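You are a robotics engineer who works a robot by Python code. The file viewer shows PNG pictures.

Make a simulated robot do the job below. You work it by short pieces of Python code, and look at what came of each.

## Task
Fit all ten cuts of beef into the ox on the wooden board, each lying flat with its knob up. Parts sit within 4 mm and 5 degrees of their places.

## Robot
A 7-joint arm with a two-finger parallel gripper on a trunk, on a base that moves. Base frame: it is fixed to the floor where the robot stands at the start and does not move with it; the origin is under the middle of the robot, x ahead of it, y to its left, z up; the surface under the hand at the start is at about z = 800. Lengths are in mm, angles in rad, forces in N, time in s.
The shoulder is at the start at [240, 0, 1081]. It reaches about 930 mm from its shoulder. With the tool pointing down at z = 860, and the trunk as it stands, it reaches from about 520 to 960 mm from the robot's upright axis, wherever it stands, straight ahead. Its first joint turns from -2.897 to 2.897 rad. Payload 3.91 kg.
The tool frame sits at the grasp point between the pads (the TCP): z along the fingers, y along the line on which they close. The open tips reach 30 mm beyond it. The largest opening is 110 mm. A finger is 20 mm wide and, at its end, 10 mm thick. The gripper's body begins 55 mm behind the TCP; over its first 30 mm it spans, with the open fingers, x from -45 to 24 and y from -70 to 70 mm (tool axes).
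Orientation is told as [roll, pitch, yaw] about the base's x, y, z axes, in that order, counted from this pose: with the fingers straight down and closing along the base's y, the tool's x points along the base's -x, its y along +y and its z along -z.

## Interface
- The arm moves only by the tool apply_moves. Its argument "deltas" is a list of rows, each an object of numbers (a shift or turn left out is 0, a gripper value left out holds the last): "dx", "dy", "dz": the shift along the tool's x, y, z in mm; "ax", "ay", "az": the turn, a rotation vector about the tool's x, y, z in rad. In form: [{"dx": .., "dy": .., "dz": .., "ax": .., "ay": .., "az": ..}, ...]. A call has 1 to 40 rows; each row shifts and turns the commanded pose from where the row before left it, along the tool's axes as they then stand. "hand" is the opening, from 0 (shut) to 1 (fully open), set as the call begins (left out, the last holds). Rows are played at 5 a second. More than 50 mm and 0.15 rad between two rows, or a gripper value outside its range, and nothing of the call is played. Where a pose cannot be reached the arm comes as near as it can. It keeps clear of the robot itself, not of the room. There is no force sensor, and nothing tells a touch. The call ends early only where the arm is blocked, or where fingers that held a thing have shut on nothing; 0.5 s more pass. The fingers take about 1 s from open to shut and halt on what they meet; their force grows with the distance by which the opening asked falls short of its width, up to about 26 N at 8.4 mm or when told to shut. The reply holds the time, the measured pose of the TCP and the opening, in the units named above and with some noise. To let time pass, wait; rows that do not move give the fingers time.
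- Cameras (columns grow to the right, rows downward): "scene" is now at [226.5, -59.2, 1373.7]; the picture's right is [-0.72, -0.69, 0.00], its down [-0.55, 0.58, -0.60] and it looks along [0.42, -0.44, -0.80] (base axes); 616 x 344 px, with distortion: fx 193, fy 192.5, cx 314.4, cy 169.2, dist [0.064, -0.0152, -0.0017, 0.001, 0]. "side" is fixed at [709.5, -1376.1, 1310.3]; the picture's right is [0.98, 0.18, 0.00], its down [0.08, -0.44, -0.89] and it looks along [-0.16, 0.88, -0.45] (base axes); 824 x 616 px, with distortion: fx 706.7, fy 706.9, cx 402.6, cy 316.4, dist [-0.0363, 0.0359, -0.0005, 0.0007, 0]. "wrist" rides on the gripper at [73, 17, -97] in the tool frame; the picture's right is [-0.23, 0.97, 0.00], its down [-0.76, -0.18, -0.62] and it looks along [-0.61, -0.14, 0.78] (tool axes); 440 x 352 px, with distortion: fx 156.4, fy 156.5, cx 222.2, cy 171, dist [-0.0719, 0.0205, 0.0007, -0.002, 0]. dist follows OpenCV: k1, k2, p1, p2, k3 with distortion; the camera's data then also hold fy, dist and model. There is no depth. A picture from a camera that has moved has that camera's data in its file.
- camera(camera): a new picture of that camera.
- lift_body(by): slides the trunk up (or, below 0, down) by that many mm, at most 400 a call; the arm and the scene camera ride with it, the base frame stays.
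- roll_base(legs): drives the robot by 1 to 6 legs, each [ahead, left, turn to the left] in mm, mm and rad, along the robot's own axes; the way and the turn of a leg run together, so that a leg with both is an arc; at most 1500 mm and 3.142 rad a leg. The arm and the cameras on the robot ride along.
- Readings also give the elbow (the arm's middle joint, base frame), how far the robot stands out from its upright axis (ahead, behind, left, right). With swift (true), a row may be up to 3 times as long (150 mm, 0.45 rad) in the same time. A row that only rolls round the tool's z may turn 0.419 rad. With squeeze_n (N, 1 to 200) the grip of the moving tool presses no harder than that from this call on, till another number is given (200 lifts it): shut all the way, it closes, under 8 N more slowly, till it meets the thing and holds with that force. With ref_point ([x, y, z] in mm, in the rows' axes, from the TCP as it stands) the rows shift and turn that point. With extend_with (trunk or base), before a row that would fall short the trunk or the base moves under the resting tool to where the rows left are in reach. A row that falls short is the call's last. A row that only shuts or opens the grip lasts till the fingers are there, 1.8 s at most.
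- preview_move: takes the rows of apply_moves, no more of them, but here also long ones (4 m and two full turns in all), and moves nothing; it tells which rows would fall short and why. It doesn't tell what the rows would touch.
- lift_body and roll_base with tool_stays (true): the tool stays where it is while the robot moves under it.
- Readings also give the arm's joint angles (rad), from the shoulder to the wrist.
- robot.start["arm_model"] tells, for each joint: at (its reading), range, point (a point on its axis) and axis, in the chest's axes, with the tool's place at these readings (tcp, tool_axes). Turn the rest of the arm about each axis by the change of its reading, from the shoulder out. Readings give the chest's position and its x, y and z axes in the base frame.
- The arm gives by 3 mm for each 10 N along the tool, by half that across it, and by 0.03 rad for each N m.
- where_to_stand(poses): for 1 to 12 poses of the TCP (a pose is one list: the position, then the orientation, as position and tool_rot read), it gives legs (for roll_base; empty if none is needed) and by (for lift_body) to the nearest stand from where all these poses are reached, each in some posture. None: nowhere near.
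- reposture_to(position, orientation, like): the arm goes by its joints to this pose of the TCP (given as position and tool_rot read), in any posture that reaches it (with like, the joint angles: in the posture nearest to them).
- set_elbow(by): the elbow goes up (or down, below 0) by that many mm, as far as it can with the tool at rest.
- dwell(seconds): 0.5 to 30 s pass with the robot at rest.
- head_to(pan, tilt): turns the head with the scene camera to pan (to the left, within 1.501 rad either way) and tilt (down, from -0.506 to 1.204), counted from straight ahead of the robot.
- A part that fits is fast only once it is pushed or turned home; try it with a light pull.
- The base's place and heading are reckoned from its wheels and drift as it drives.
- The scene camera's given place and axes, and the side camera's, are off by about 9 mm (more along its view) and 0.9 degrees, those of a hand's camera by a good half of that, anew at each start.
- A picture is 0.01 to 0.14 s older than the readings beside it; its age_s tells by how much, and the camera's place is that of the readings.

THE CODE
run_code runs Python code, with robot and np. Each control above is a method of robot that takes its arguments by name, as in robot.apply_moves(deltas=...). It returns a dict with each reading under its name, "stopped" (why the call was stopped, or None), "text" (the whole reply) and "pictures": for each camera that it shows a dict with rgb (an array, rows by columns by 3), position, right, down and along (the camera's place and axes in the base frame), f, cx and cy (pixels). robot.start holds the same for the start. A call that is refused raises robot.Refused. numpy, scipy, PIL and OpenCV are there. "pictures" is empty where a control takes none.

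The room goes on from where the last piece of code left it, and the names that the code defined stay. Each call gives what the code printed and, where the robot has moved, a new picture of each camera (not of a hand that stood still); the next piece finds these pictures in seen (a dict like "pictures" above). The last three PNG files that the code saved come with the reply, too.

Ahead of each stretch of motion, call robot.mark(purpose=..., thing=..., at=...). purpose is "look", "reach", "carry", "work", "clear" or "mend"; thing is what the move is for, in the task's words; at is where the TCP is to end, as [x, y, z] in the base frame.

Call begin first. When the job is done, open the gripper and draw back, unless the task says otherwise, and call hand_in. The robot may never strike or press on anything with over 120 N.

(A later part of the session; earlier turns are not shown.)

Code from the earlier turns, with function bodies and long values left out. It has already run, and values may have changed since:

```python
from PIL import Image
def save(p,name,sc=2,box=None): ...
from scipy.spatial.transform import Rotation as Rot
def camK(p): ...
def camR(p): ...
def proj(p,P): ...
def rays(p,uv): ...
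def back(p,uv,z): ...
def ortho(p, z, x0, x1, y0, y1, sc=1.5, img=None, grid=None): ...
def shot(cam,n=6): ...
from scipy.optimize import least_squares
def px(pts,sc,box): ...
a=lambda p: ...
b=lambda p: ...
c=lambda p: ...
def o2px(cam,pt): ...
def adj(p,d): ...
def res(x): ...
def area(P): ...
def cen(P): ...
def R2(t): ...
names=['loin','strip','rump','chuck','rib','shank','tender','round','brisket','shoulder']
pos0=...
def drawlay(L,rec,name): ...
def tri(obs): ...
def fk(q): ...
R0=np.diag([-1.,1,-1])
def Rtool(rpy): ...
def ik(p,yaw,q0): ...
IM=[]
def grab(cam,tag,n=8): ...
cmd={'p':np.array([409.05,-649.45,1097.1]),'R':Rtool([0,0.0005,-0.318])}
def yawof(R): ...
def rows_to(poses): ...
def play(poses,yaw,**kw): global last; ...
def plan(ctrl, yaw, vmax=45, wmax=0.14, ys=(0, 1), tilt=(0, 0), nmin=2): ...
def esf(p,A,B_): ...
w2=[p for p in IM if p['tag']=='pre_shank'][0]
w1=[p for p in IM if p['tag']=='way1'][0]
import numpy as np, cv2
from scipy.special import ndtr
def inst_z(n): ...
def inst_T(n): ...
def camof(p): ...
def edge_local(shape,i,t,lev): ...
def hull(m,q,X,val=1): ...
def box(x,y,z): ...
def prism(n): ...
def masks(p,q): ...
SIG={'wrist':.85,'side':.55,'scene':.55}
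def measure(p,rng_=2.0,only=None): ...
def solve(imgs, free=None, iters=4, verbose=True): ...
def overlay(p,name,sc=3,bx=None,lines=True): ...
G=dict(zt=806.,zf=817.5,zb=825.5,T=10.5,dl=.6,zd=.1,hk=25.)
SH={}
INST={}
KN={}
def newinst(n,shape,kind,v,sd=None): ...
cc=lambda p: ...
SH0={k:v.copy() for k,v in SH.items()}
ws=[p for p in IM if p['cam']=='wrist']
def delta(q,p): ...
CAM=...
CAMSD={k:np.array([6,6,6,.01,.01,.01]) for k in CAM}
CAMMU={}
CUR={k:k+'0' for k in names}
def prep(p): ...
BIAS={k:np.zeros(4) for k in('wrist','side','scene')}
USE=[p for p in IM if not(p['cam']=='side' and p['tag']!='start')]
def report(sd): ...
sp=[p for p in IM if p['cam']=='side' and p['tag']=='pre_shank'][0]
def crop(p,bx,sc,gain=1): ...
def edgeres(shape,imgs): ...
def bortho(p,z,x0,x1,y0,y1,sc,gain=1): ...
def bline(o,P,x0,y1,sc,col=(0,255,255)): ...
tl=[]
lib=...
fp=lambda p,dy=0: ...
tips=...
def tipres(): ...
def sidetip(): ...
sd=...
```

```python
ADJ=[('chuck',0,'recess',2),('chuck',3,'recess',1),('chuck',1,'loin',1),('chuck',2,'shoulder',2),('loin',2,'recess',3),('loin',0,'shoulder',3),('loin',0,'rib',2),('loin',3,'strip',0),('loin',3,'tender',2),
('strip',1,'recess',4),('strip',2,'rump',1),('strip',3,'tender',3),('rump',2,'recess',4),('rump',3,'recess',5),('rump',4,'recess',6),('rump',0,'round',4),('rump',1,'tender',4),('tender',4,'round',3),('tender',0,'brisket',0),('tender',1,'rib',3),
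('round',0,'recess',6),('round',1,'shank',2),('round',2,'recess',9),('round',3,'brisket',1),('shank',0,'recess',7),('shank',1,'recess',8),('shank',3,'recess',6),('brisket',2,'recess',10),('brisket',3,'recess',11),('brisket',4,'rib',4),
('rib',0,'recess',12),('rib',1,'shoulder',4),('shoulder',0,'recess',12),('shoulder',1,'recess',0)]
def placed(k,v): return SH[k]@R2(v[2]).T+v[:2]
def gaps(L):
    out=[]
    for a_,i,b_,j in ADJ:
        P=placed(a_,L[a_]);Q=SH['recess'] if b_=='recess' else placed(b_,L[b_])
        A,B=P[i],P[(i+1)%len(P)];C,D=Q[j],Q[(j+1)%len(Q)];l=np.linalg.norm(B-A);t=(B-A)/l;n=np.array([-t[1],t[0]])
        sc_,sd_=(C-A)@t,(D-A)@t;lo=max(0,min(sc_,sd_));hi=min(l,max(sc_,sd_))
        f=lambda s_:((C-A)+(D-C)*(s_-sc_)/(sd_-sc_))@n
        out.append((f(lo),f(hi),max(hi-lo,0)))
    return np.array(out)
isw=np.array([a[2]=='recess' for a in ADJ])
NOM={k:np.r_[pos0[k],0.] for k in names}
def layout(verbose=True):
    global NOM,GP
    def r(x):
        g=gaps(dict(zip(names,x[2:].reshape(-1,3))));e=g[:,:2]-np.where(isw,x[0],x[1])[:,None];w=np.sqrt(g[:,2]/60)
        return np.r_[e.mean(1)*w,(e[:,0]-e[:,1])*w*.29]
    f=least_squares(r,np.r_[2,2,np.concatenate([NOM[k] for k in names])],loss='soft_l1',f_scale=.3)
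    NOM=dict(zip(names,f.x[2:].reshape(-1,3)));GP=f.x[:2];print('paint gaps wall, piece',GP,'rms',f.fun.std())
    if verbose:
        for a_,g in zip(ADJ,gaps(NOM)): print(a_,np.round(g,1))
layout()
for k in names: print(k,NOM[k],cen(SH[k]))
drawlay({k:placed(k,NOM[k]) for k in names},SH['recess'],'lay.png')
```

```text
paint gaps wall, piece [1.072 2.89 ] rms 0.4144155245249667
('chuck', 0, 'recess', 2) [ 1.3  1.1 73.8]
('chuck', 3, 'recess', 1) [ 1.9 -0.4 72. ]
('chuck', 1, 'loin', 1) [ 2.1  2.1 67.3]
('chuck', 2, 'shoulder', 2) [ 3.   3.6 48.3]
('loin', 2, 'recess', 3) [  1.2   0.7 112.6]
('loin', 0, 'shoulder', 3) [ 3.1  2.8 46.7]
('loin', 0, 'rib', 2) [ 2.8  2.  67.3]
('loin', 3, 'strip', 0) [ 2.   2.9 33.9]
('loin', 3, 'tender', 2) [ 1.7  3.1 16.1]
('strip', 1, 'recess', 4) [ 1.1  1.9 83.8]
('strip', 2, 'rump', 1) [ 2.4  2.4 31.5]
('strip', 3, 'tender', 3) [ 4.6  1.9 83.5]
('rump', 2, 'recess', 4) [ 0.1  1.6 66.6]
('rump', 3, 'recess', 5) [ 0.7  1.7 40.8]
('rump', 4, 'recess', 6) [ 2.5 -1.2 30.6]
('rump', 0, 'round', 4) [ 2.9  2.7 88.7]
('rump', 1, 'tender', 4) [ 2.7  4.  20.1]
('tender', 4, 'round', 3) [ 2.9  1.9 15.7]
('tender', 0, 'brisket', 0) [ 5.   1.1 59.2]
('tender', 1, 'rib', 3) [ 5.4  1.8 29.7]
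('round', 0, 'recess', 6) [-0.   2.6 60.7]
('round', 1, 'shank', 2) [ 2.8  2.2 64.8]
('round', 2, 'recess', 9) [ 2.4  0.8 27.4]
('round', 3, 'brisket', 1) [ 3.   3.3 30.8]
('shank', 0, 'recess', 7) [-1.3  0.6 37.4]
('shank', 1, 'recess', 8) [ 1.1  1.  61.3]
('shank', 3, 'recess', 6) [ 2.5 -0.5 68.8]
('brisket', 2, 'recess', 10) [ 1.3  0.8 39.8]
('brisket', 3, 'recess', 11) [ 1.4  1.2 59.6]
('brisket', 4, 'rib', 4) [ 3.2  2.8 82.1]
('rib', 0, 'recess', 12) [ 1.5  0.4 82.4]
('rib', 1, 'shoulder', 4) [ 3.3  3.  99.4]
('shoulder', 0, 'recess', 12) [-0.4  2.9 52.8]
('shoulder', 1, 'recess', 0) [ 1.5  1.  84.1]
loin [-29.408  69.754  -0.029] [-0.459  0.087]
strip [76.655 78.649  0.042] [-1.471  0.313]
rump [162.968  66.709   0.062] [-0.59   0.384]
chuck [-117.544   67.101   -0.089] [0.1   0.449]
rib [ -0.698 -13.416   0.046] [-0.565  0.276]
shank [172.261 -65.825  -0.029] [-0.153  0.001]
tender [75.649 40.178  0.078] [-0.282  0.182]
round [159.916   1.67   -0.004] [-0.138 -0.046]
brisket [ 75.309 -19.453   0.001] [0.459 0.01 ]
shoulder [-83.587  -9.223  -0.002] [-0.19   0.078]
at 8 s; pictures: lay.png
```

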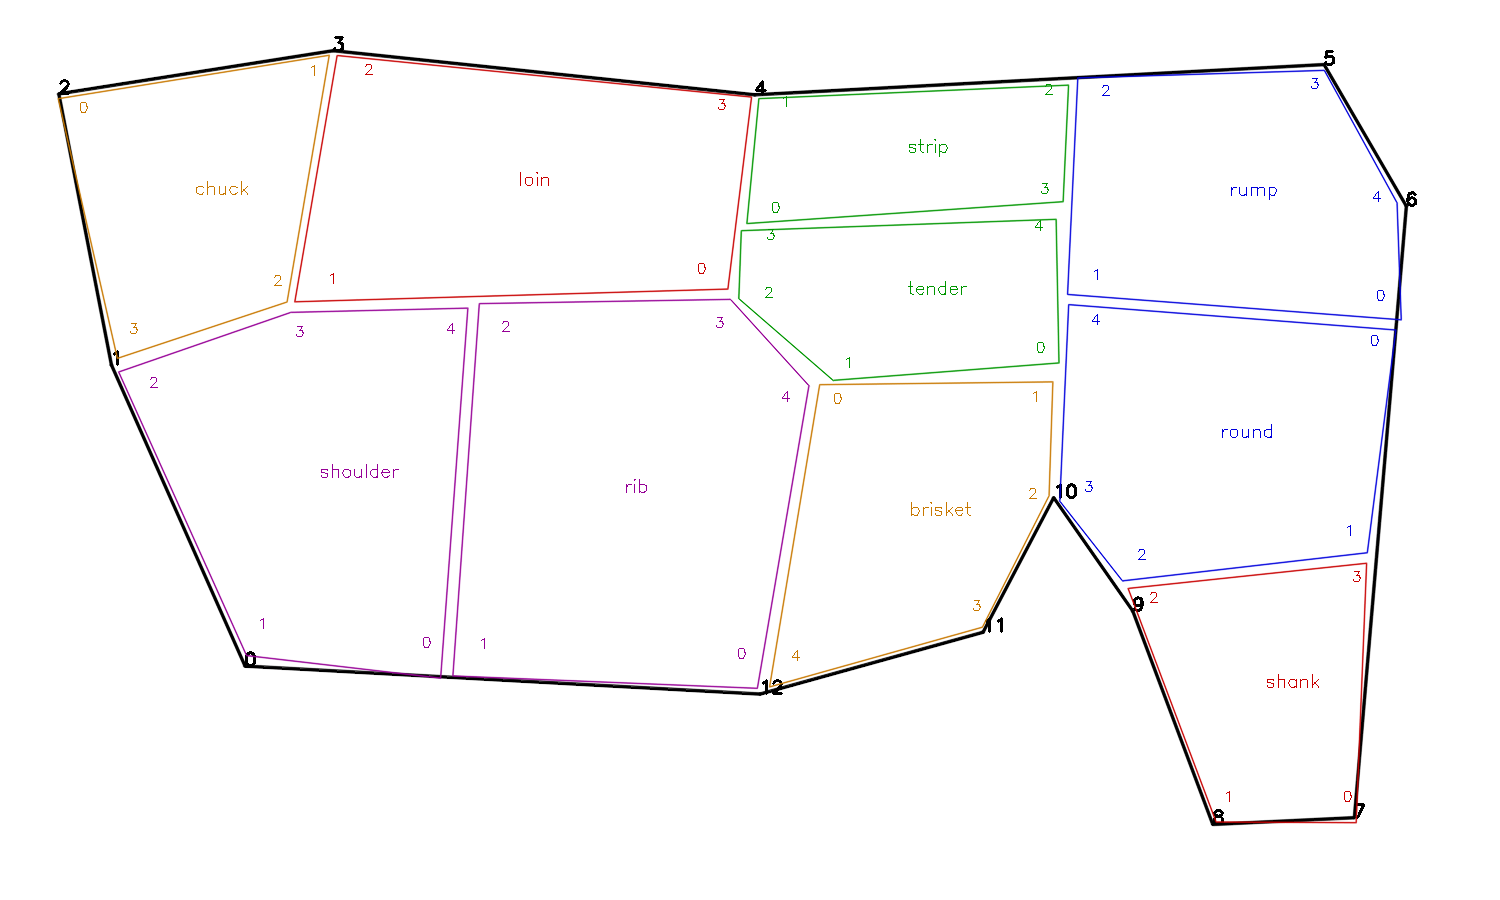

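```python
def insert(shape,i,ptB):
    P=SH[shape];pt=np.array(ptB,float) if shape=='recess' else (np.array(ptB)-NOM[shape][:2])@R2(NOM[shape][2])
    A,B=P[i],P[(i+1)%len(P)];t=(pt-A)@(B-A)/((B-A)@(B-A));SH[shape]=np.insert(P,i+1,A+t*(B-A),0)
    P=SH0[shape];A,B=P[i],P[(i+1)%len(P)];SH0[shape]=np.insert(P,i+1,A+t*(B-A),0)
PL={k:placed(k,NOM[k]) for k in names};mid2=lambda a_,i,b_,j:(PL[a_][i]+PL[b_][j])/2
SH0['recess']=SH['recess'].copy()
insert('recess',12,mid2('shoulder',0,'rib',1));insert('recess',6,mid2('round',1,'shank',3));insert('recess',6,mid2('round',0,'rump',0));insert('recess',4,mid2('strip',2,'rump',2))
insert('loin',3,mid2('strip',0,'tender',3));insert('loin',0,mid2('shoulder',4,'rib',2));insert('rump',1,mid2('strip',3,'tender',4));insert('tender',4,mid2('rump',1,'round',4));insert('round',3,mid2('tender',0,'brisket',1))
SH['recess'][12]=SH0['recess'][12]=[133.5,-39.5]
for k in('strip','tender'): SH[k][:]=SH0[k]
for rg in(1.5,1.2,1.,1.):
    for p in USE: measure(p,rg)
    sd=solve(USE,iters=4,verbose=False)
PL={k:placed(k,NOM[k]) for k in names};PL['recess']=SH['recess']
E=[(k,i,(P[i]+P[(i+1)%len(P)])/2) for k,P in PL.items() for i in range(len(P))];ADJ=[]
for k,i,m_ in E:
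    if k=='recess': continue
    k2,j,m2=min((e for e in E if e[0]!=k),key=lambda e:np.linalg.norm(e[2]-m_))
    if (k2,j,k,i) not in ADJ: ADJ.append((k,i,k2,j))
isw=np.array([a[2]=='recess' for a in ADJ])
report(sd);layout();edgeres('recess',USE)
drawlay({k:placed(k,NOM[k]) for k in names},SH['recess'],'lay.png')
```

```text
{'zt': 802.26, 'zf': 813.58, 'zb': 820.19, 'T': 9.27, 'dl': 0.92, 'zd': 0.45, 'hk': 22.0} [0.701 0.703 0.694 0.144 0.119 0.115]
he [-1.529  1.641  6.681] [-3.644 -2.633  1.082] +- [0.397 0.277 0.576 1.119 1.321 1.904]
in [ 0. -0.  0.] [-0.046 -0.017 -0.055] +- [0.    0.    0.    0.396 0.098 0.083]
side [ 4.894  5.659 -2.473] [11.691 -4.17   7.105] +- [1.631 1.111 0.95  0.46  0.556 1.817]
scene0 [ 4.246  1.267 -1.806] [ 7.758  6.734 -3.86 ] +- [2.035 2.034 2.324 2.375 3.146 2.402]
scene [ 5.34   1.126 -0.341] [ 3.705 11.722 -5.695] +- [1.2   1.158 1.017 1.239 1.647 1.845]
fing [ 1.302  9.359 30.133] [0. 0. 0.] +- [   0.252    0.196    0.453 1000.    1000.    1000.   ]
{'wrist': array([-0.016,  0.018, -0.098,  0.033]), 'side': array([-0.025, -0.034,  0.051,  0.088]), 'scene': array([-0.01 ,  0.082, -0.106,  0.045])} [ 537.32  -465.637    0.      -0.      -0.      -1.884] [0.618 0.549 0.001 0.    0.    0.003]
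[np.float64(298.64), np.float64(498.99), np.float64(298.77), np.float64(498.75)]
paint gaps wall, piece [0.987 2.359] rms 0.2491893535889149
('loin', 0, 'rib', 2) [ 2.6  1.9 67.8]
('loin', 1, 'shoulder', 3) [ 2.4  2.2 46.5]
('loin', 2, 'chuck', 1) [ 2.1  2.3 66.8]
('loin', 3, 'recess', 3) [  0.9   1.  112.8]
('loin', 4, 'strip', 0) [ 2.1  2.5 32.9]
('loin', 5, 'tender', 2) [ 1.9  1.8 17.1]
('strip', 1, 'recess', 4) [ 0.6  1.3 83.1]
('strip', 2, 'rump', 2) [ 2.4  2.2 35.2]
('strip', 3, 'tender', 3) [ 2.6  2.1 84.2]
('rump', 0, 'round', 5) [ 2.5  2.1 88.3]
('rump', 1, 'tender', 4) [ 3.2  3.7 16.1]
('rump', 3, 'recess', 5) [ 0.3  1.4 66.5]
('rump', 4, 'recess', 6) [ 0.6  1.9 40.9]
('rump', 5, 'recess', 7) [ 2.3 -0.4 31.3]
('chuck', 0, 'recess', 2) [ 0.9  1.2 74. ]
('chuck', 2, 'shoulder', 2) [ 2.1  2.8 48.4]
('chuck', 3, 'recess', 1) [ 1.7 -0.  72. ]
('rib', 0, 'recess', 15) [ 1.1  0.9 82.4]
('rib', 1, 'shoulder', 4) [  2.6   2.6 100. ]
('rib', 3, 'tender', 1) [ 2.2  4.5 30.8]
('rib', 4, 'brisket', 4) [ 2.9  2.1 82.5]
('shank', 0, 'recess', 10) [-0.   0.9 37.8]
('shank', 1, 'recess', 11) [ 1.2  0.9 66.5]
('shank', 2, 'round', 1) [ 2.3  2.  64.8]
('shank', 3, 'recess', 9) [ 1.   1.1 70.1]
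('tender', 0, 'brisket', 0) [ 2.9  1.3 60.3]
('tender', 5, 'round', 4) [ 1.8  1.6 14.9]
('round', 0, 'recess', 8) [ 1.4  1.1 60.7]
('round', 2, 'recess', 12) [ 1.2  1.6 27.4]
('round', 3, 'brisket', 1) [ 3.5  3.1 29.5]
('brisket', 2, 'recess', 13) [ 1.2  0.8 38.5]
('brisket', 3, 'recess', 14) [ 0.6  0.9 61.4]
('shoulder', 0, 'recess', 16) [ 0.6  1.1 52.8]
('shoulder', 1, 'recess', 0) [ 1.4  1.3 84. ]
si start 0b:-0.15(6) 1b:-0.15(5) 2t:0.10(2) 3t:-0.02(6) 4t:-0.06(4) 5t:-0.08(4) 6t:0.02(2) 7t:0.05(2) 8t:0.17(5) 9t:0.14(5) 10b:0.13(1) 11b:-0.04(5) 12b:-0.36(2) 13t:0.14(2) 15b:-0.06(4) 16b:-0.01(2)
wr start 0t:0.05(4) 2b:0.60(2) 4b:0.29(3) 5b:0.78(1) 6b:0.49(1) 8b:0.56(3) 9b:0.57(4) 10t:-0.01(2) 11t:-0.10(1) 12t:-0.02(1) 14t:-0.04(2) 15t:-0.01(4) 16t:0.08(1)
sc start 0t:0.08(2) 2b:0.16(2) 3b:0.34(3) 4b:0.18(2) 5b:0.64(1)
wr stand 0b:-0.07(4) 2b:0.50(3) 3b:0.45(2) 5b:0.74(2) 6b:-0.09(1) 7b:-0.10(1) 8t:-0.27(2) 9t:-0.17(4) 11b:0.24(1) 12t:0.19(1) 13t:-0.14(2) 14t:0.02(3) 15t:0.05(5) 16t:-0.37(1)
sc stand 3b:0.40(1) 4b:0.50(2) 5b:0.77(2) 6b:0.02(1) 7b:-0.11(1) 8b:-0.23(2) 9b:-0.06(2) 10t:0.00(1) 12t:0.06(1) 13t:-0.02(1) 14t:-0.01(2)
wr way1 0b:-0.02(6) 1b:0.03(7) 2b:0.52(5) 3b:0.39(8) 4b:0.13(6) 5b:0.32(5) 6b:0.08(3) 7b:0.10(3) 8b:0.09(5)
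wr pre_shank 2t:-0.01(8) 3t:-0.02(6)
sc pre_shank 0t:0.14(1) 2b:0.28(2) 3b:0.37(3) 4b:0.50(2) 5b:0.77(2) 6b:0.07(1) 7b:-0.11(1) 8b:-0.21(2) 9b:-0.08(2) 10t:0.00(1) 12t:0.02(1) 13t:-0.02(1) 14t:-0.01(2) 15t:-0.10(3) 16t:0.03(1)
at 8 s; pictures: lay.png
```

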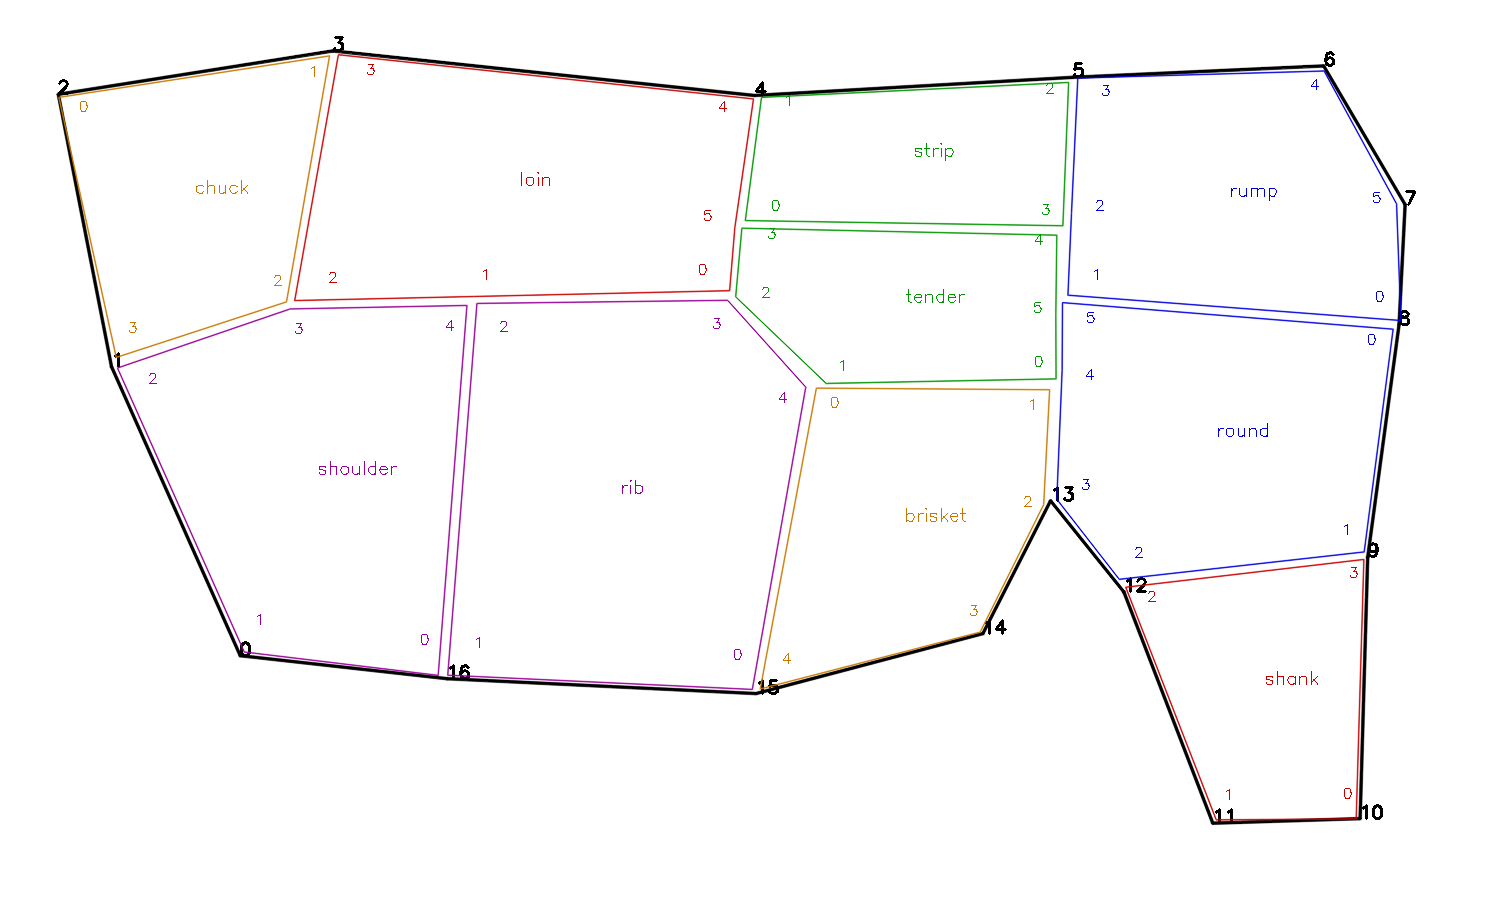

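```python
def actual(p):
    q=camof(p);e=Rot.from_matrix(q['Rw']@R0.T).as_euler('xyz');e[2]=cmd['yaw']+(e[2]-cmd['yaw']+np.pi)%(2*np.pi)-np.pi;return q['tcp'],e
def knob(k):
    R,t=inst_T(CUR[k]);return R@np.r_[KN[k],0]+t
for k in names: KN[k]=cen(SH[k])
tp,e=actual(w2);kb=knob('shank');print(tp,e,kb)
tgt=kb+[0,0,33.5];tc=tgt+(cmd['p']-tp)
robot.mark(purpose='reach',thing='shank',at=[float(v) for v in tgt])
r=play(plan([np.r_[tc[:2],tc[2]+30],tc],cmd['yaw'],vmax=20),cmd['yaw'])
def hold(n=1,**kw): return play([(cmd['p'].copy(),cmd['R'].copy())]*n,cmd['yaw'],**kw)
def look(tag,cams=('wrist',),n=12):
    out=[]
    for c_ in cams:
        p=grab(c_,tag,n if c_=='wrist' else 3);prep(p);out.append(p)
    return out
def locate(p,verbose=True):
    for rg in(3.,2.,1.2):
        measure(p,rg);sd=solve([p],free={('img',p['tag'])},iters=4,verbose=verbose and rg<1.3)
    if verbose: print(p['tag'],'d',p['d'][:3],p['d'][3:]*1e3,'sd',sd['img',p['tag']]*[1,1,1,1e3,1e3,1e3],'tcp',*actual(p))
p,=look('at_shank');locate(p);USE.append(p);print(tgt);overlay(p,'a.png',6,(130,80,320,220))
```

```text
[ 741.81  -548.874  896.009] [0.001 0.005 0.153] [ 747.548 -541.602  811.521]
t 9.0 stop None rows 4 cmd [ 748.51  -539.766  844.012] 0.1563 meas [748.3, -540.9, 844.8] [0.001, 0.002, 0.152] w 39.4 
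  q [-0.756, 1.562, 1.641, 1.588, 1.58, 1.504, 1.84] elbow [566.9, -229.0, 1075.4] chest [134.2, -317.0, 1080.0]
{'wr:at_shank': (164, 0.22)}
at_shank d [-1.019 -1.454 -0.042] [-0.462  0.767  0.408] sd [0.062 0.077 0.065 0.51  1.328 0.268] tcp [ 747.58  -542.728  844.745] [0.001 0.003 0.152]
[ 747.548 -541.602  845.021]
at 9 s; pictures: scene, wrist, side, a.png
```

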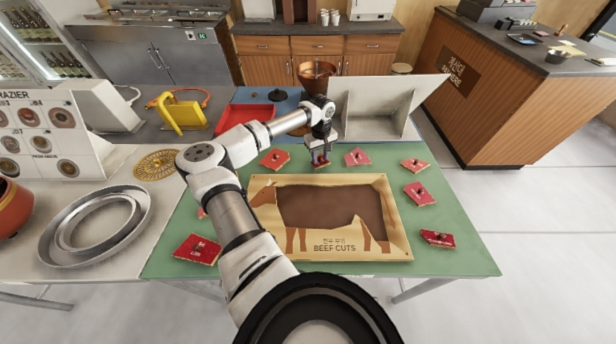

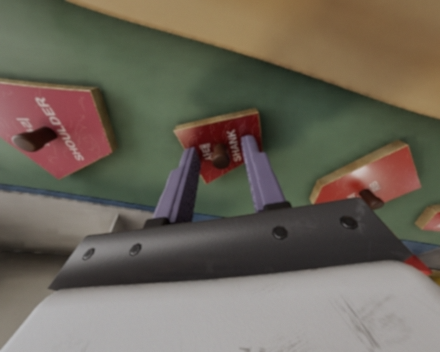

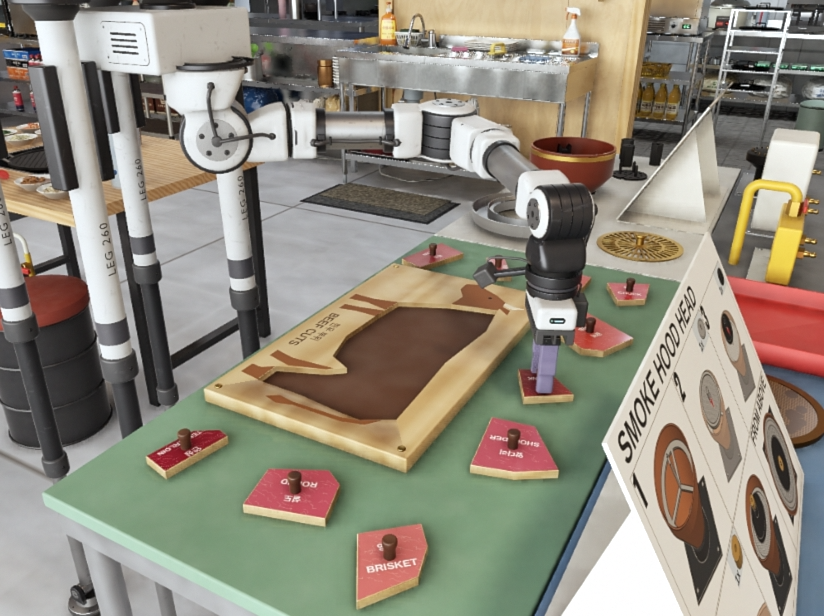

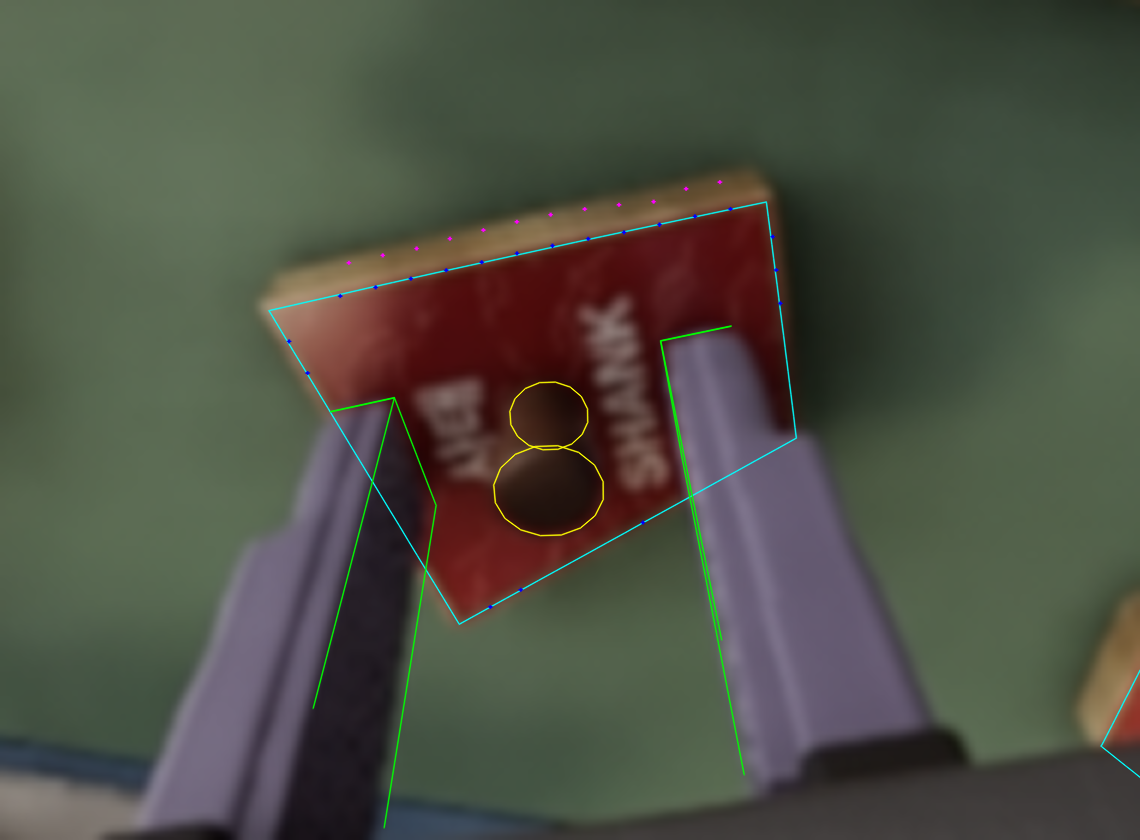

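```python
def B2W(xy): R,t=inst_T('board');return (R@np.r_[xy,0]+t)[:2]
def W2B(xy): R,t=inst_T('board');return R[:2,:2].T@(np.asarray(xy)[:2]-t[:2])
HELD={}
def set_held(k,p,centre=True):
    q=camof(p);R,t=inst_T(CUR[k]);HELD.update(k=k,R=q['Rw'].T@R,t=q['Rw'].T@(t-q['tcp']))
    if centre: HELD['t'][1]-=(HELD['R']@np.r_[KN[k],0]+HELD['t'])[1]
def pose6(R,t):
    z=R[:,2];ax=np.cross([0,0,1.],z);Rz=Rot.from_rotvec(ax).as_matrix().T@R;return np.r_[t,ax[:2],np.arctan2(Rz[1,0],Rz[0,0])]
def look_held(tag,cams=('wrist',),sdh=(1.5,1.5,.4,.008,.008,.05)):
    k=HELD['k'];n=k+'@'+tag;CUR[k]=n;newinst(n,k,'held',np.zeros(6),list(sdh));ps=look(tag,cams);p=ps[0]
    def follow():
        q=camof(p);INST[n]['v'][:]=INST[n]['mu'][:]=pose6(q['Rw']@HELD['R'],q['Rw']@HELD['t']+q['tcp'])
    follow()
    for rg in(3.,2.,1.2):
        measure(p,rg);p['obs'].pop((n,k),None);solve([p],free={('img',tag)},verbose=False);follow()
    for rg in(3.,2.,1.2):
        measure(p,rg,only=[n]);sd=solve([p],free={('inst',n)},verbose=rg<1.3)
    q=camof(p);R,t=inst_T(n)
    print(tag,'tcp',*actual(p),'d',p['d'][:3]);print('  in hand',q['Rw'].T@(t-q['tcp']),'change',q['Rw'].T@(t-q['tcp'])-HELD['t'],Rot.from_matrix(q['Rw'].T@R@HELD['R'].T).as_rotvec()*1e3,'sd',sd['inst',n]*[1,1,1,1e3,1e3,1e3],'n',len(p['obs'].get((n,k),[])))
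    return ps
def bpose(n): v=INST[n]['v'];return np.r_[W2B(v[:2]),(v[5]-INST['board']['v'][5]+np.pi)%(2*np.pi)-np.pi]
def tool_for(L,ztop):
    # TCP position and yaw that bring the held cut to board pose L with its top at ztop
    Rp=Rot.from_rotvec([0,0,L[2]+INST['board']['v'][5]]).as_matrix();Rw=Rp@HELD['R'].T;e=Rot.from_matrix(Rw@R0.T).as_euler('xyz')
    e[2]=1.3+(e[2]-1.3+np.pi)%(2*np.pi)-np.pi
    return np.r_[B2W(L[:2]),ztop]-Rw@HELD['t'],e
sd=solve(USE,iters=3,verbose=False);set_held('shank',p)
r=hold(1,hand=0.,squeeze_n=12)
tg,e=tool_for(NOM['shank'],G['zf']+G['T']);print(tg,e)
robot.mark(purpose='carry',thing='shank',at=[float(v) for v in tg])
way=np.r_[B2W([140,-5]),885.];yw=e[2]-.12
r=play(plan([cmd['p']+[0,0,55],np.r_[cmd['p'][:2]*.8+way[:2]*.2,905],way],yw,ys=(.15,1)),yw)
p,=look_held('way_shank');USE.append(p);overlay(p,'a.png',3.5,(0,0,440,240))
```

```text
t 11.1 stop None rows 1 cmd [ 748.51  -539.766  844.012] 0.1563 meas [748.3, -540.8, 844.8] [0.001, 0.002, 0.152] w 13.7 
  q [-0.756, 1.562, 1.641, 1.588, 1.58, 1.504, 1.84] elbow [566.9, -229.0, 1075.4] chest [134.3, -317.0, 1080.0]
[ 422.675 -608.798  856.119] [0.001 0.003 1.242]
t 13.5 stop None rows 10 cmd [ 489.595 -596.993  885.   ] 1.122 meas [489.7, -598.4, 884.5] [-0.002, -0.003, 1.125] w 13.7 
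  q [-0.702, 1.656, 1.585, 2.295, 1.52, 1.504, 0.106] elbow [576.2, -246.9, 1114.2] chest [133.7, -316.9, 1082.4]
{'wr:way_shank': (203, 0.23)}
way_shank tcp [ 489.863 -598.903  885.301] [ 0.    -0.002  1.124] d [0.287 0.01  0.596]
  in hand [ 0.903  0.104 32.515] change [ 0.911  0.102 -0.688] [-1.595  2.203 -3.763] sd [0.097 0.143 0.22  6.51  7.473 5.092] n 27
at 14 s; pictures: scene, wrist, side, a.png
```

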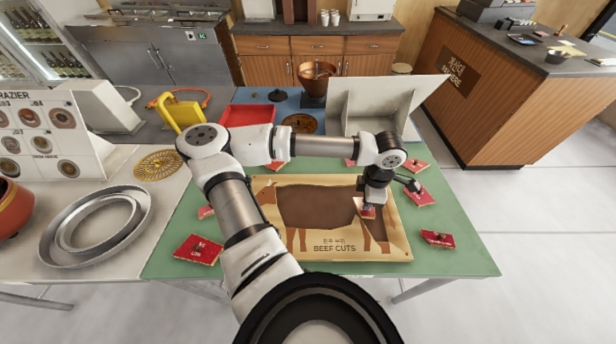

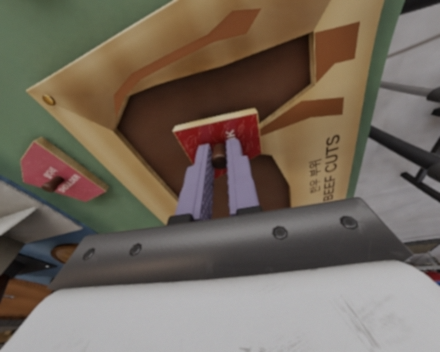

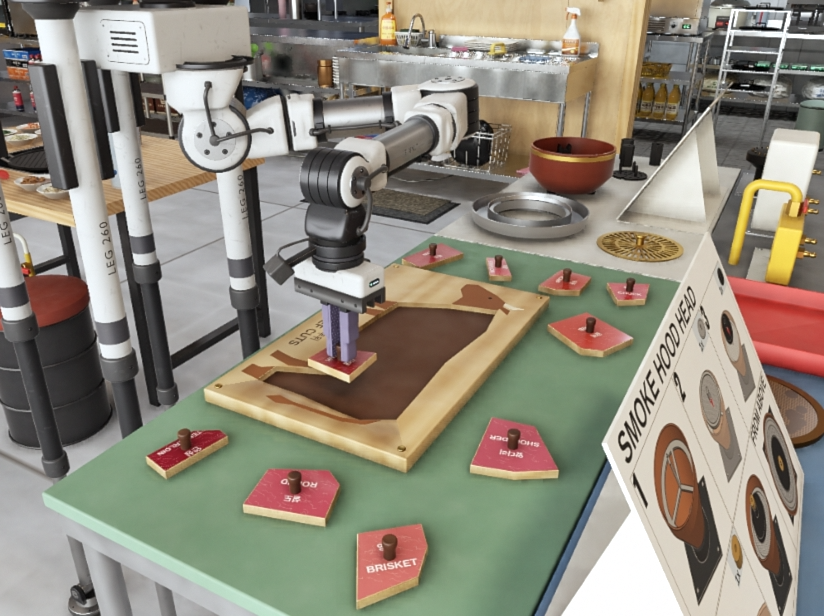

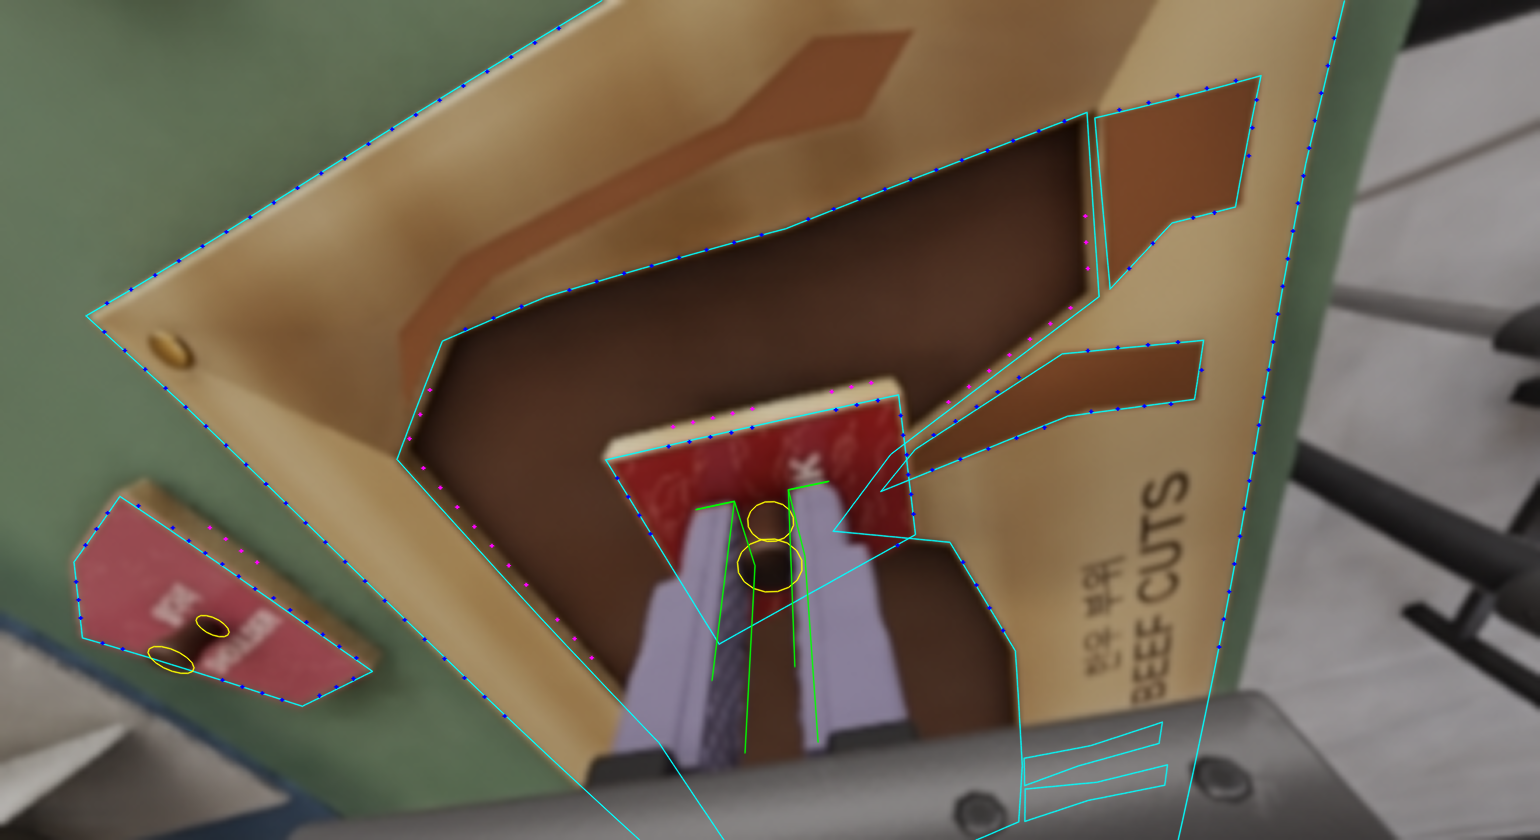

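```python
pw_=p
def prof(p,n,i,t0,t1,lo=-5,hi=9):
    q=camof(p);R,t=inst_T(n);shape=INST[n]['shape'];ts=np.linspace(t0,t1,200);U=proj(q,edge_local(shape,i,ts,0)@R.T+t);Tn=np.gradient(U,axis=0);Tn/=np.linalg.norm(Tn,axis=1)[:,None];Nn=np.c_[Tn[:,1],-Tn[:,0]]
    from scipy.spatial import cKDTree
    yy,xx=np.mgrid[:p['rgb'].shape[0],:p['rgb'].shape[1]];XY=np.c_[xx.ravel(),yy.ravel()];d,j=cKDTree(U).query(XY,distance_upper_bound=12);m=(j>0)&(j<199);v=((XY[m]-U[j[m]])*Nn[j[m]]).sum(1);I=p['f32'].reshape(-1,3)[m];k=(v>lo)&(v<hi)
    wb=((proj(q,edge_local(shape,i,ts,1)@R.T+t)-U)*Nn).sum(1).mean();wr=((proj(q,edge_local(shape,i,ts,2)@R.T+t)-U)*Nn).sum(1).mean()
    return v[k],I[k],wb,wr
def plotprof(items,name):
    ims=[]
    for lab,(v,I,wb,wr) in items:
        im=np.full((480,700,3),255,np.uint8)
        for x in range(-5,10): cv2.line(im,(int((x+5)*50),0),(int((x+5)*50),480),(220,220,220) if x else (0,0,0),1)
        for x in(wb,wr): cv2.line(im,(int((x+5)*50),0),(int((x+5)*50),480),(255,0,255),1)
        for c_ in range(3):
            for a_,b_ in zip(v,I[:,c_]): cv2.circle(im,(int((a_+5)*50),int(479-b_*2)),1,[(220,0,0),(0,160,0),(0,0,220)][c_],-1)
        cv2.putText(im,lab,(5,20),0,.6,(0,0,0),1);ims.append(im)
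    Image.fromarray(np.vstack([np.hstack(ims[i:i+2]) for i in range(0,len(ims),2)])).save(name)
pa=[q for q in IM if q['tag']=='at_shank'][0]
plotprof([('held 3',prof(pw_,CUR['shank'],3,.25,.75)),('at 3',prof(pa,'shank0',3,.3,.8)),('held 2',prof(pw_,CUR['shank'],2,.65,.92)),('pre 2',prof(w2,'shank0',2,.15,.85))],'a.png')
v,I,wb,wr=prof(pw_,CUR['shank'],3,.25,.75)
for gam in(1,1.5,2,2.5,3):
    o=[]
    for ch in range(3):
        mod=lambda x:(x[0]**gam+(x[1]**gam-x[0]**gam)*ndtr((v-x[3])/x[5])+(x[2]**gam-x[1]**gam)*ndtr((v-x[4])/x[5]))**(1/gam)
        f=least_squares(lambda x:mod(x)-I[:,ch],[I[v<-3,ch].mean(),200,I[v>7,ch].mean(),0,wb,.8]);o+=[*f.x[3:],f.fun.std()]
    print(gam,np.array(o),wb)
```

```text
1 [-0.567  5.254  0.892  4.576 -0.653  5.312  0.966  5.287 -0.625  5.274  0.877  7.432] 4.688161930560675
1.5 [-0.497  5.092  0.876  4.487 -0.442  5.096  0.929  5.257 -0.454  5.064  0.845  7.401] 4.688161930560675
2 [-0.43   4.943  0.859  4.409 -0.262  4.912  0.892  5.244 -0.305  4.887  0.812  7.381] 4.688161930560675
2.5 [-0.368  4.808  0.84   4.345 -0.111  4.757  0.856  5.24  -0.178  4.739  0.78   7.37 ] 4.688161930560675
3 [-0.311  4.688  0.82   4.293  0.017  4.628  0.822  5.244 -0.07   4.615  0.749  7.365] 4.688161930560675
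at 14 s; pictures: a.png
```

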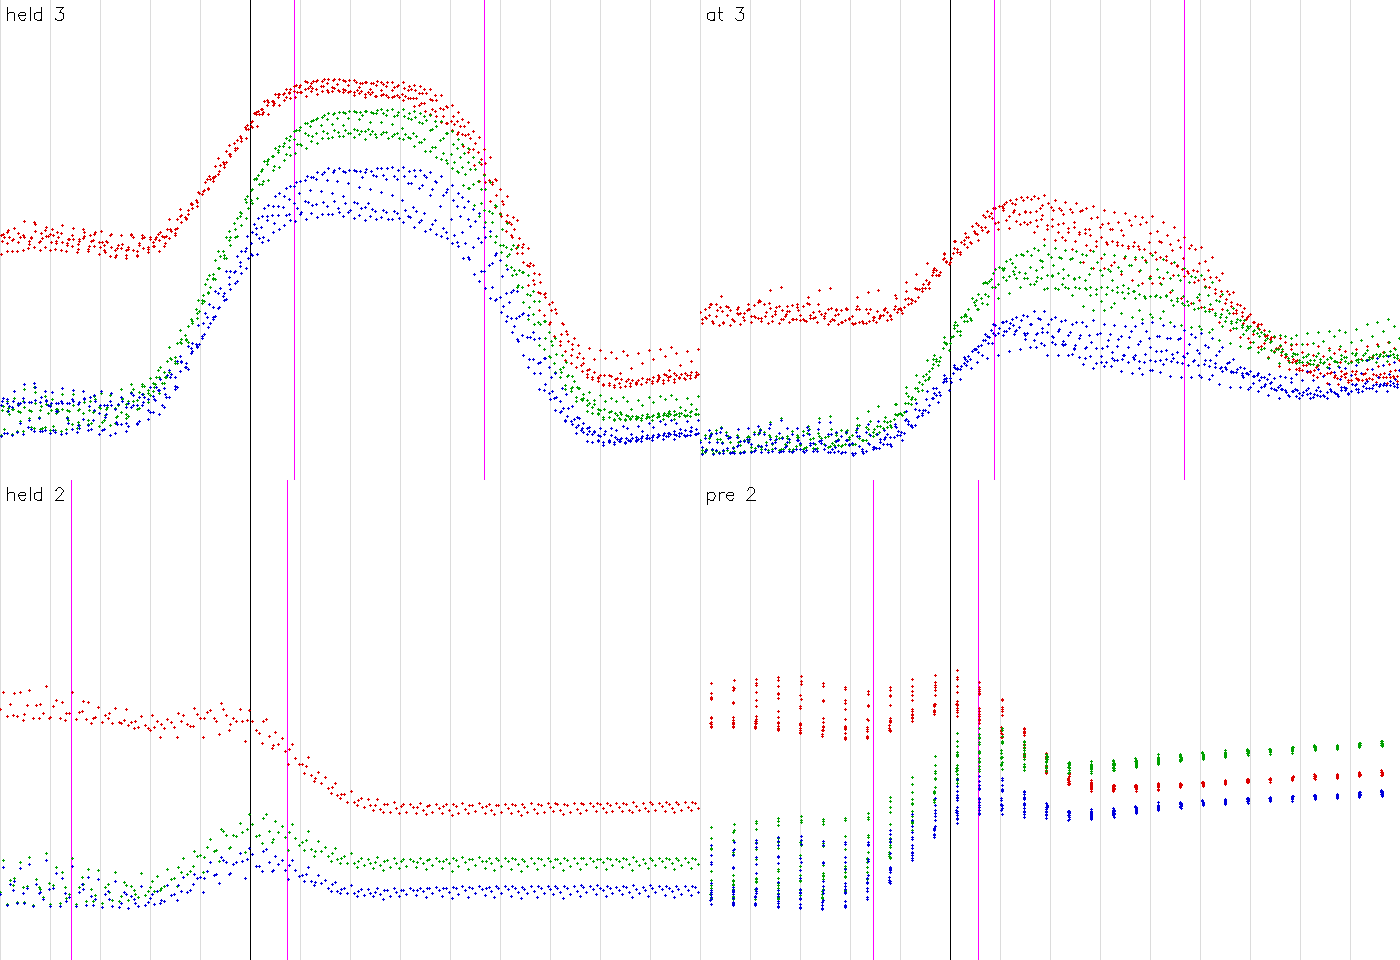

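```python
lib=open('lib.py').read()
lib=lib.replace("lam=(1e-4,1.,1.)","lam=(1e-4,1e-2,1e-2) if two else (1e-4,1.,1.)").replace("(.3 if (c==0 and piece) else 1)","(.3 if (c==0 and piece and not two) else 1)")
lib=lib.replace("con=np.linalg.norm(Cc[0,1:])\n","con=max(np.linalg.norm(Cc[0,1:]),.6*np.linalg.norm(Cc[0]-Cc[1])*two)\n").replace("GAM=2.0\n","").replace("sg=SIG[p['cam']]","sg=SIG[p['cam']];GAM=GAMS[p['cam']]")
open('lib.py','w').write(lib);exec(lib)
def cost():
    o={}
    for p in USE:
        for k,a_ in p['obs'].items(): o.setdefault(p['cam'],[]).append(np.log1p((p['res'][k]/.25)**2))
    return {k:(len(np.concatenate(v)),round(float(np.concatenate(v).mean()),3)) for k,v in o.items()}
for gm in(1.,1.4,2.,2.6):
    GAMS={k:gm for k in SIG}
    for p in USE: p.pop('lin',None)
    for rg in(1.5,1.2):
        for p in USE: measure(p,rg)
        sd=solve(USE,iters=4,verbose=False)
    B=SH['board'];print(gm,cost(),{k:round(v,2) for k,v in G.items()},np.array([np.linalg.norm(B[i]-B[i-1]) for i in range(4)]),'\n',BIAS);layout(False)
    q=camof(pw_);R,t=inst_T(CUR['shank']);q2=camof(pa);R2_,t2=inst_T('shank0');print('hand',q['Rw'].T@(t-q['tcp']),q2['Rw'].T@(t2-q2['tcp']),[np.round(g[:2],2) for a_,g in zip(ADJ,gaps(NOM)) if a_[0]=='shank'])
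```

```text
1.0 {'side': (398, 0.478), 'wrist': (1086, 0.358), 'scene': (277, 0.294)} {'zt': 801.41, 'zf': 813.05, 'zb': 819.89, 'T': 9.6, 'dl': 1.25, 'zd': 0.5, 'hk': 22.0} [298.86  499.431 299.331 498.636] 
 {'wrist': array([ 0.008,  0.171,  0.014, -0.065]), 'side': array([-0.061, -0.032,  0.064,  0.006]), 'scene': array([-0.01 ,  0.143, -0.049, -0.009])}
paint gaps wall, piece [1.158 2.578] rms 0.24545226442611087
hand [ 0.368  0.001 32.983] [-0.36   0.988 33.561] [array([1.29, 1.14]), array([0.99, 1.8 ]), array([2.89, 2.5 ]), array([1.53, 1.22])]
1.4 {'side': (389, 0.496), 'wrist': (1078, 0.351), 'scene': (275, 0.266)} {'zt': 801.41, 'zf': 813.05, 'zb': 819.81, 'T': 9.56, 'dl': 1.07, 'zd': 0.49, 'hk': 22.0} [298.747 499.224 299.166 498.621] 
 {'wrist': array([-0.   ,  0.128, -0.026, -0.04 ]), 'side': array([-0.047, -0.041,  0.062,  0.019]), 'scene': array([-0.008,  0.135, -0.072,  0.008])}
paint gaps wall, piece [1.059 2.506] rms 0.2595039305482831
hand [ 0.416  0.    32.905] [-0.353  1.025 33.597] [array([1.12, 0.89]), array([1.09, 1.68]), array([2.74, 2.38]), array([1.49, 1.19])]
2.0 {'side': (378, 0.506), 'wrist': (1073, 0.362), 'scene': (272, 0.297)} {'zt': 801.5, 'zf': 813.06, 'zb': 819.76, 'T': 9.39, 'dl': 0.87, 'zd': 0.51, 'hk': 22.0} [298.635 499.047 298.968 498.673] 
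 {'wrist': array([-0.017,  0.045, -0.081,  0.005]), 'side': array([-0.028, -0.052,  0.057,  0.041]), 'scene': array([-0.018,  0.096, -0.093,  0.012])}
paint gaps wall, piece [1.021 2.358] rms 0.2792834736635824
hand [ 0.44  -0.003 32.867] [-0.407  1.069 33.62 ] [array([1.  , 0.74]), array([1.15, 1.54]), array([2.51, 2.21]), array([1.41, 1.15])]
2.6 {'side': (364, 0.507), 'wrist': (1040, 0.369), 'scene': (270, 0.311)} {'zt': 801.74, 'zf': 813.15, 'zb': 819.72, 'T': 9.13, 'dl': 0.77, 'zd': 0.54, 'hk': 22.0} [298.534 498.909 298.805 498.687] 
 {'wrist': array([-0.041, -0.03 , -0.132,  0.037]), 'side': array([ 0.008, -0.062,  0.064,  0.054]), 'scene': array([-0.025,  0.046, -0.112,  0.02 ])}
paint gaps wall, piece [1.012 2.331] rms 0.29410543344691703
hand [ 0.452 -0.027 32.868] [-0.449  1.068 33.633] [array([0.9 , 0.64]), array([1.21, 1.4 ]), array([2.39, 2.2 ]), array([1.34, 1.14])]
at 14 s; pictures: none, as the robot has not moved
```

```python
GAMS={k:1.5 for k in SIG}
for p in USE: p.pop('lin',None)
def refit(remeasure=None,rgs=(1.2,),verbose=False):
    global sd
    for rg in rgs:
        for p in (USE if remeasure is None else remeasure): measure(p,rg,only=p.get('only'))
        sd=solve(USE,iters=4,verbose=verbose)
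    for k in names: KN[k]=cen(SH[k])
    layout(False)
refit(rgs=(1.5,1.2));set_held('shank',pw_,False)
def wrist_last(): return [p for p in IM if p['cam']=='wrist'][-1]
def aim(L,ztop,p=None):
    # command that brings the held cut to L, given how the last command came out
    tp,e=actual(p or wrist_last());tg,eg=tool_for(L,ztop);return tg+cmd['p']-tp,eg[2]+cmd['yaw']-e[2]
Lh=NOM['shank']+np.r_[7*np.cos(1.737),7*np.sin(1.737),0]
tc,yw=aim(Lh,G['zb']+4+10)
r=play(plan([np.r_[tc[:2],tc[2]+15],tc],yw,vmax=25),yw)
def hover_look(tag):
    p,ps=look_held(tag,('wrist','side'),sdh=(.6,.6,.4,.008,.008,.02));k=HELD['k'];n=CUR[k]
    print('wrist only',bpose(n)-NOM[k],INST[n]['v'][2]-G['zb'],INST[n]['v'][3:5])
    ps['only']=[n]
    for rg in(2.,1.2): measure(ps,rg,only=[n]);s_=solve([p,ps],free={('inst',n),('img',tag)},verbose=rg<2)
    print('with side ',bpose(n)-NOM[k],INST[n]['v'][2]-G['zb'],INST[n]['v'][3:5],'sd',s_['inst',n]);USE.extend([p,ps])
    return p,ps
def show(p,ps,k):
    overlay(p,'a.png',4.5,(70,20,380,215));u=proj(camof(ps),inst_T(CUR[k])[1][None])[0].astype(int);overlay(ps,'b.png',8,(u[0]-80,u[1]-45,u[0]+80,u[1]+45),False)
p,ps=hover_look('hov_shank');refit([p,ps]);print(bpose(CUR['shank'])-NOM['shank'],Lh-NOM['shank'],G);show(p,ps,'shank')
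```

```text
paint gaps wall, piece [1.018 2.559] rms 0.2630731843251895
t 14.7 stop None rows 4 cmd [ 429.139 -607.352  866.588] 1.2376 meas [428.0, -607.9, 866.3] [0.001, 0.003, 1.235] w 13.7 
  q [-0.602, 1.627, 1.632, 2.398, 1.578, 1.485, -0.202] elbow [584.0, -280.0, 1099.3] chest [133.9, -317.0, 1084.9]
{'wr:hov_shank': (156, 0.15)}
hov_shank tcp [ 428.849 -608.513  865.948] [0.001 0.002 1.234] d [ 0.469 -0.289 -0.37 ]
  in hand [ 0.401  0.011 32.78 ] change [-0.016  0.009 -0.117] [-1.269  3.669  0.723] sd [0.074 0.096 0.211 5.551 7.095 3.343] n 37
wrist only [-1.439  6.161 -0.008] 13.372687809948616 [-0.01   0.007]
{'wr:hov_shank': (156, 0.15), 'si:hov_shank': (23, 0.64)}
with side  [-1.47   6.123 -0.008] 13.393855094934565 [-0.004  0.003] sd [0.093 0.087 0.151 0.005 0.006 0.003]
paint gaps wall, piece [1.057 2.678] rms 0.2597637296021844
[-1.432  6.28  -0.008] [-1.208  6.869 -0.001] {'zt': 801.3366365191014, 'zf': 812.8653449167739, 'zb': 819.7081319954177, 'T': 9.590283012776458, 'dl': 1.1478996466155575, 'zd': 0.48602514928891627, 'hk': 22.0}
at 15 s; pictures: scene, wrist, side, a.png, b.png
```

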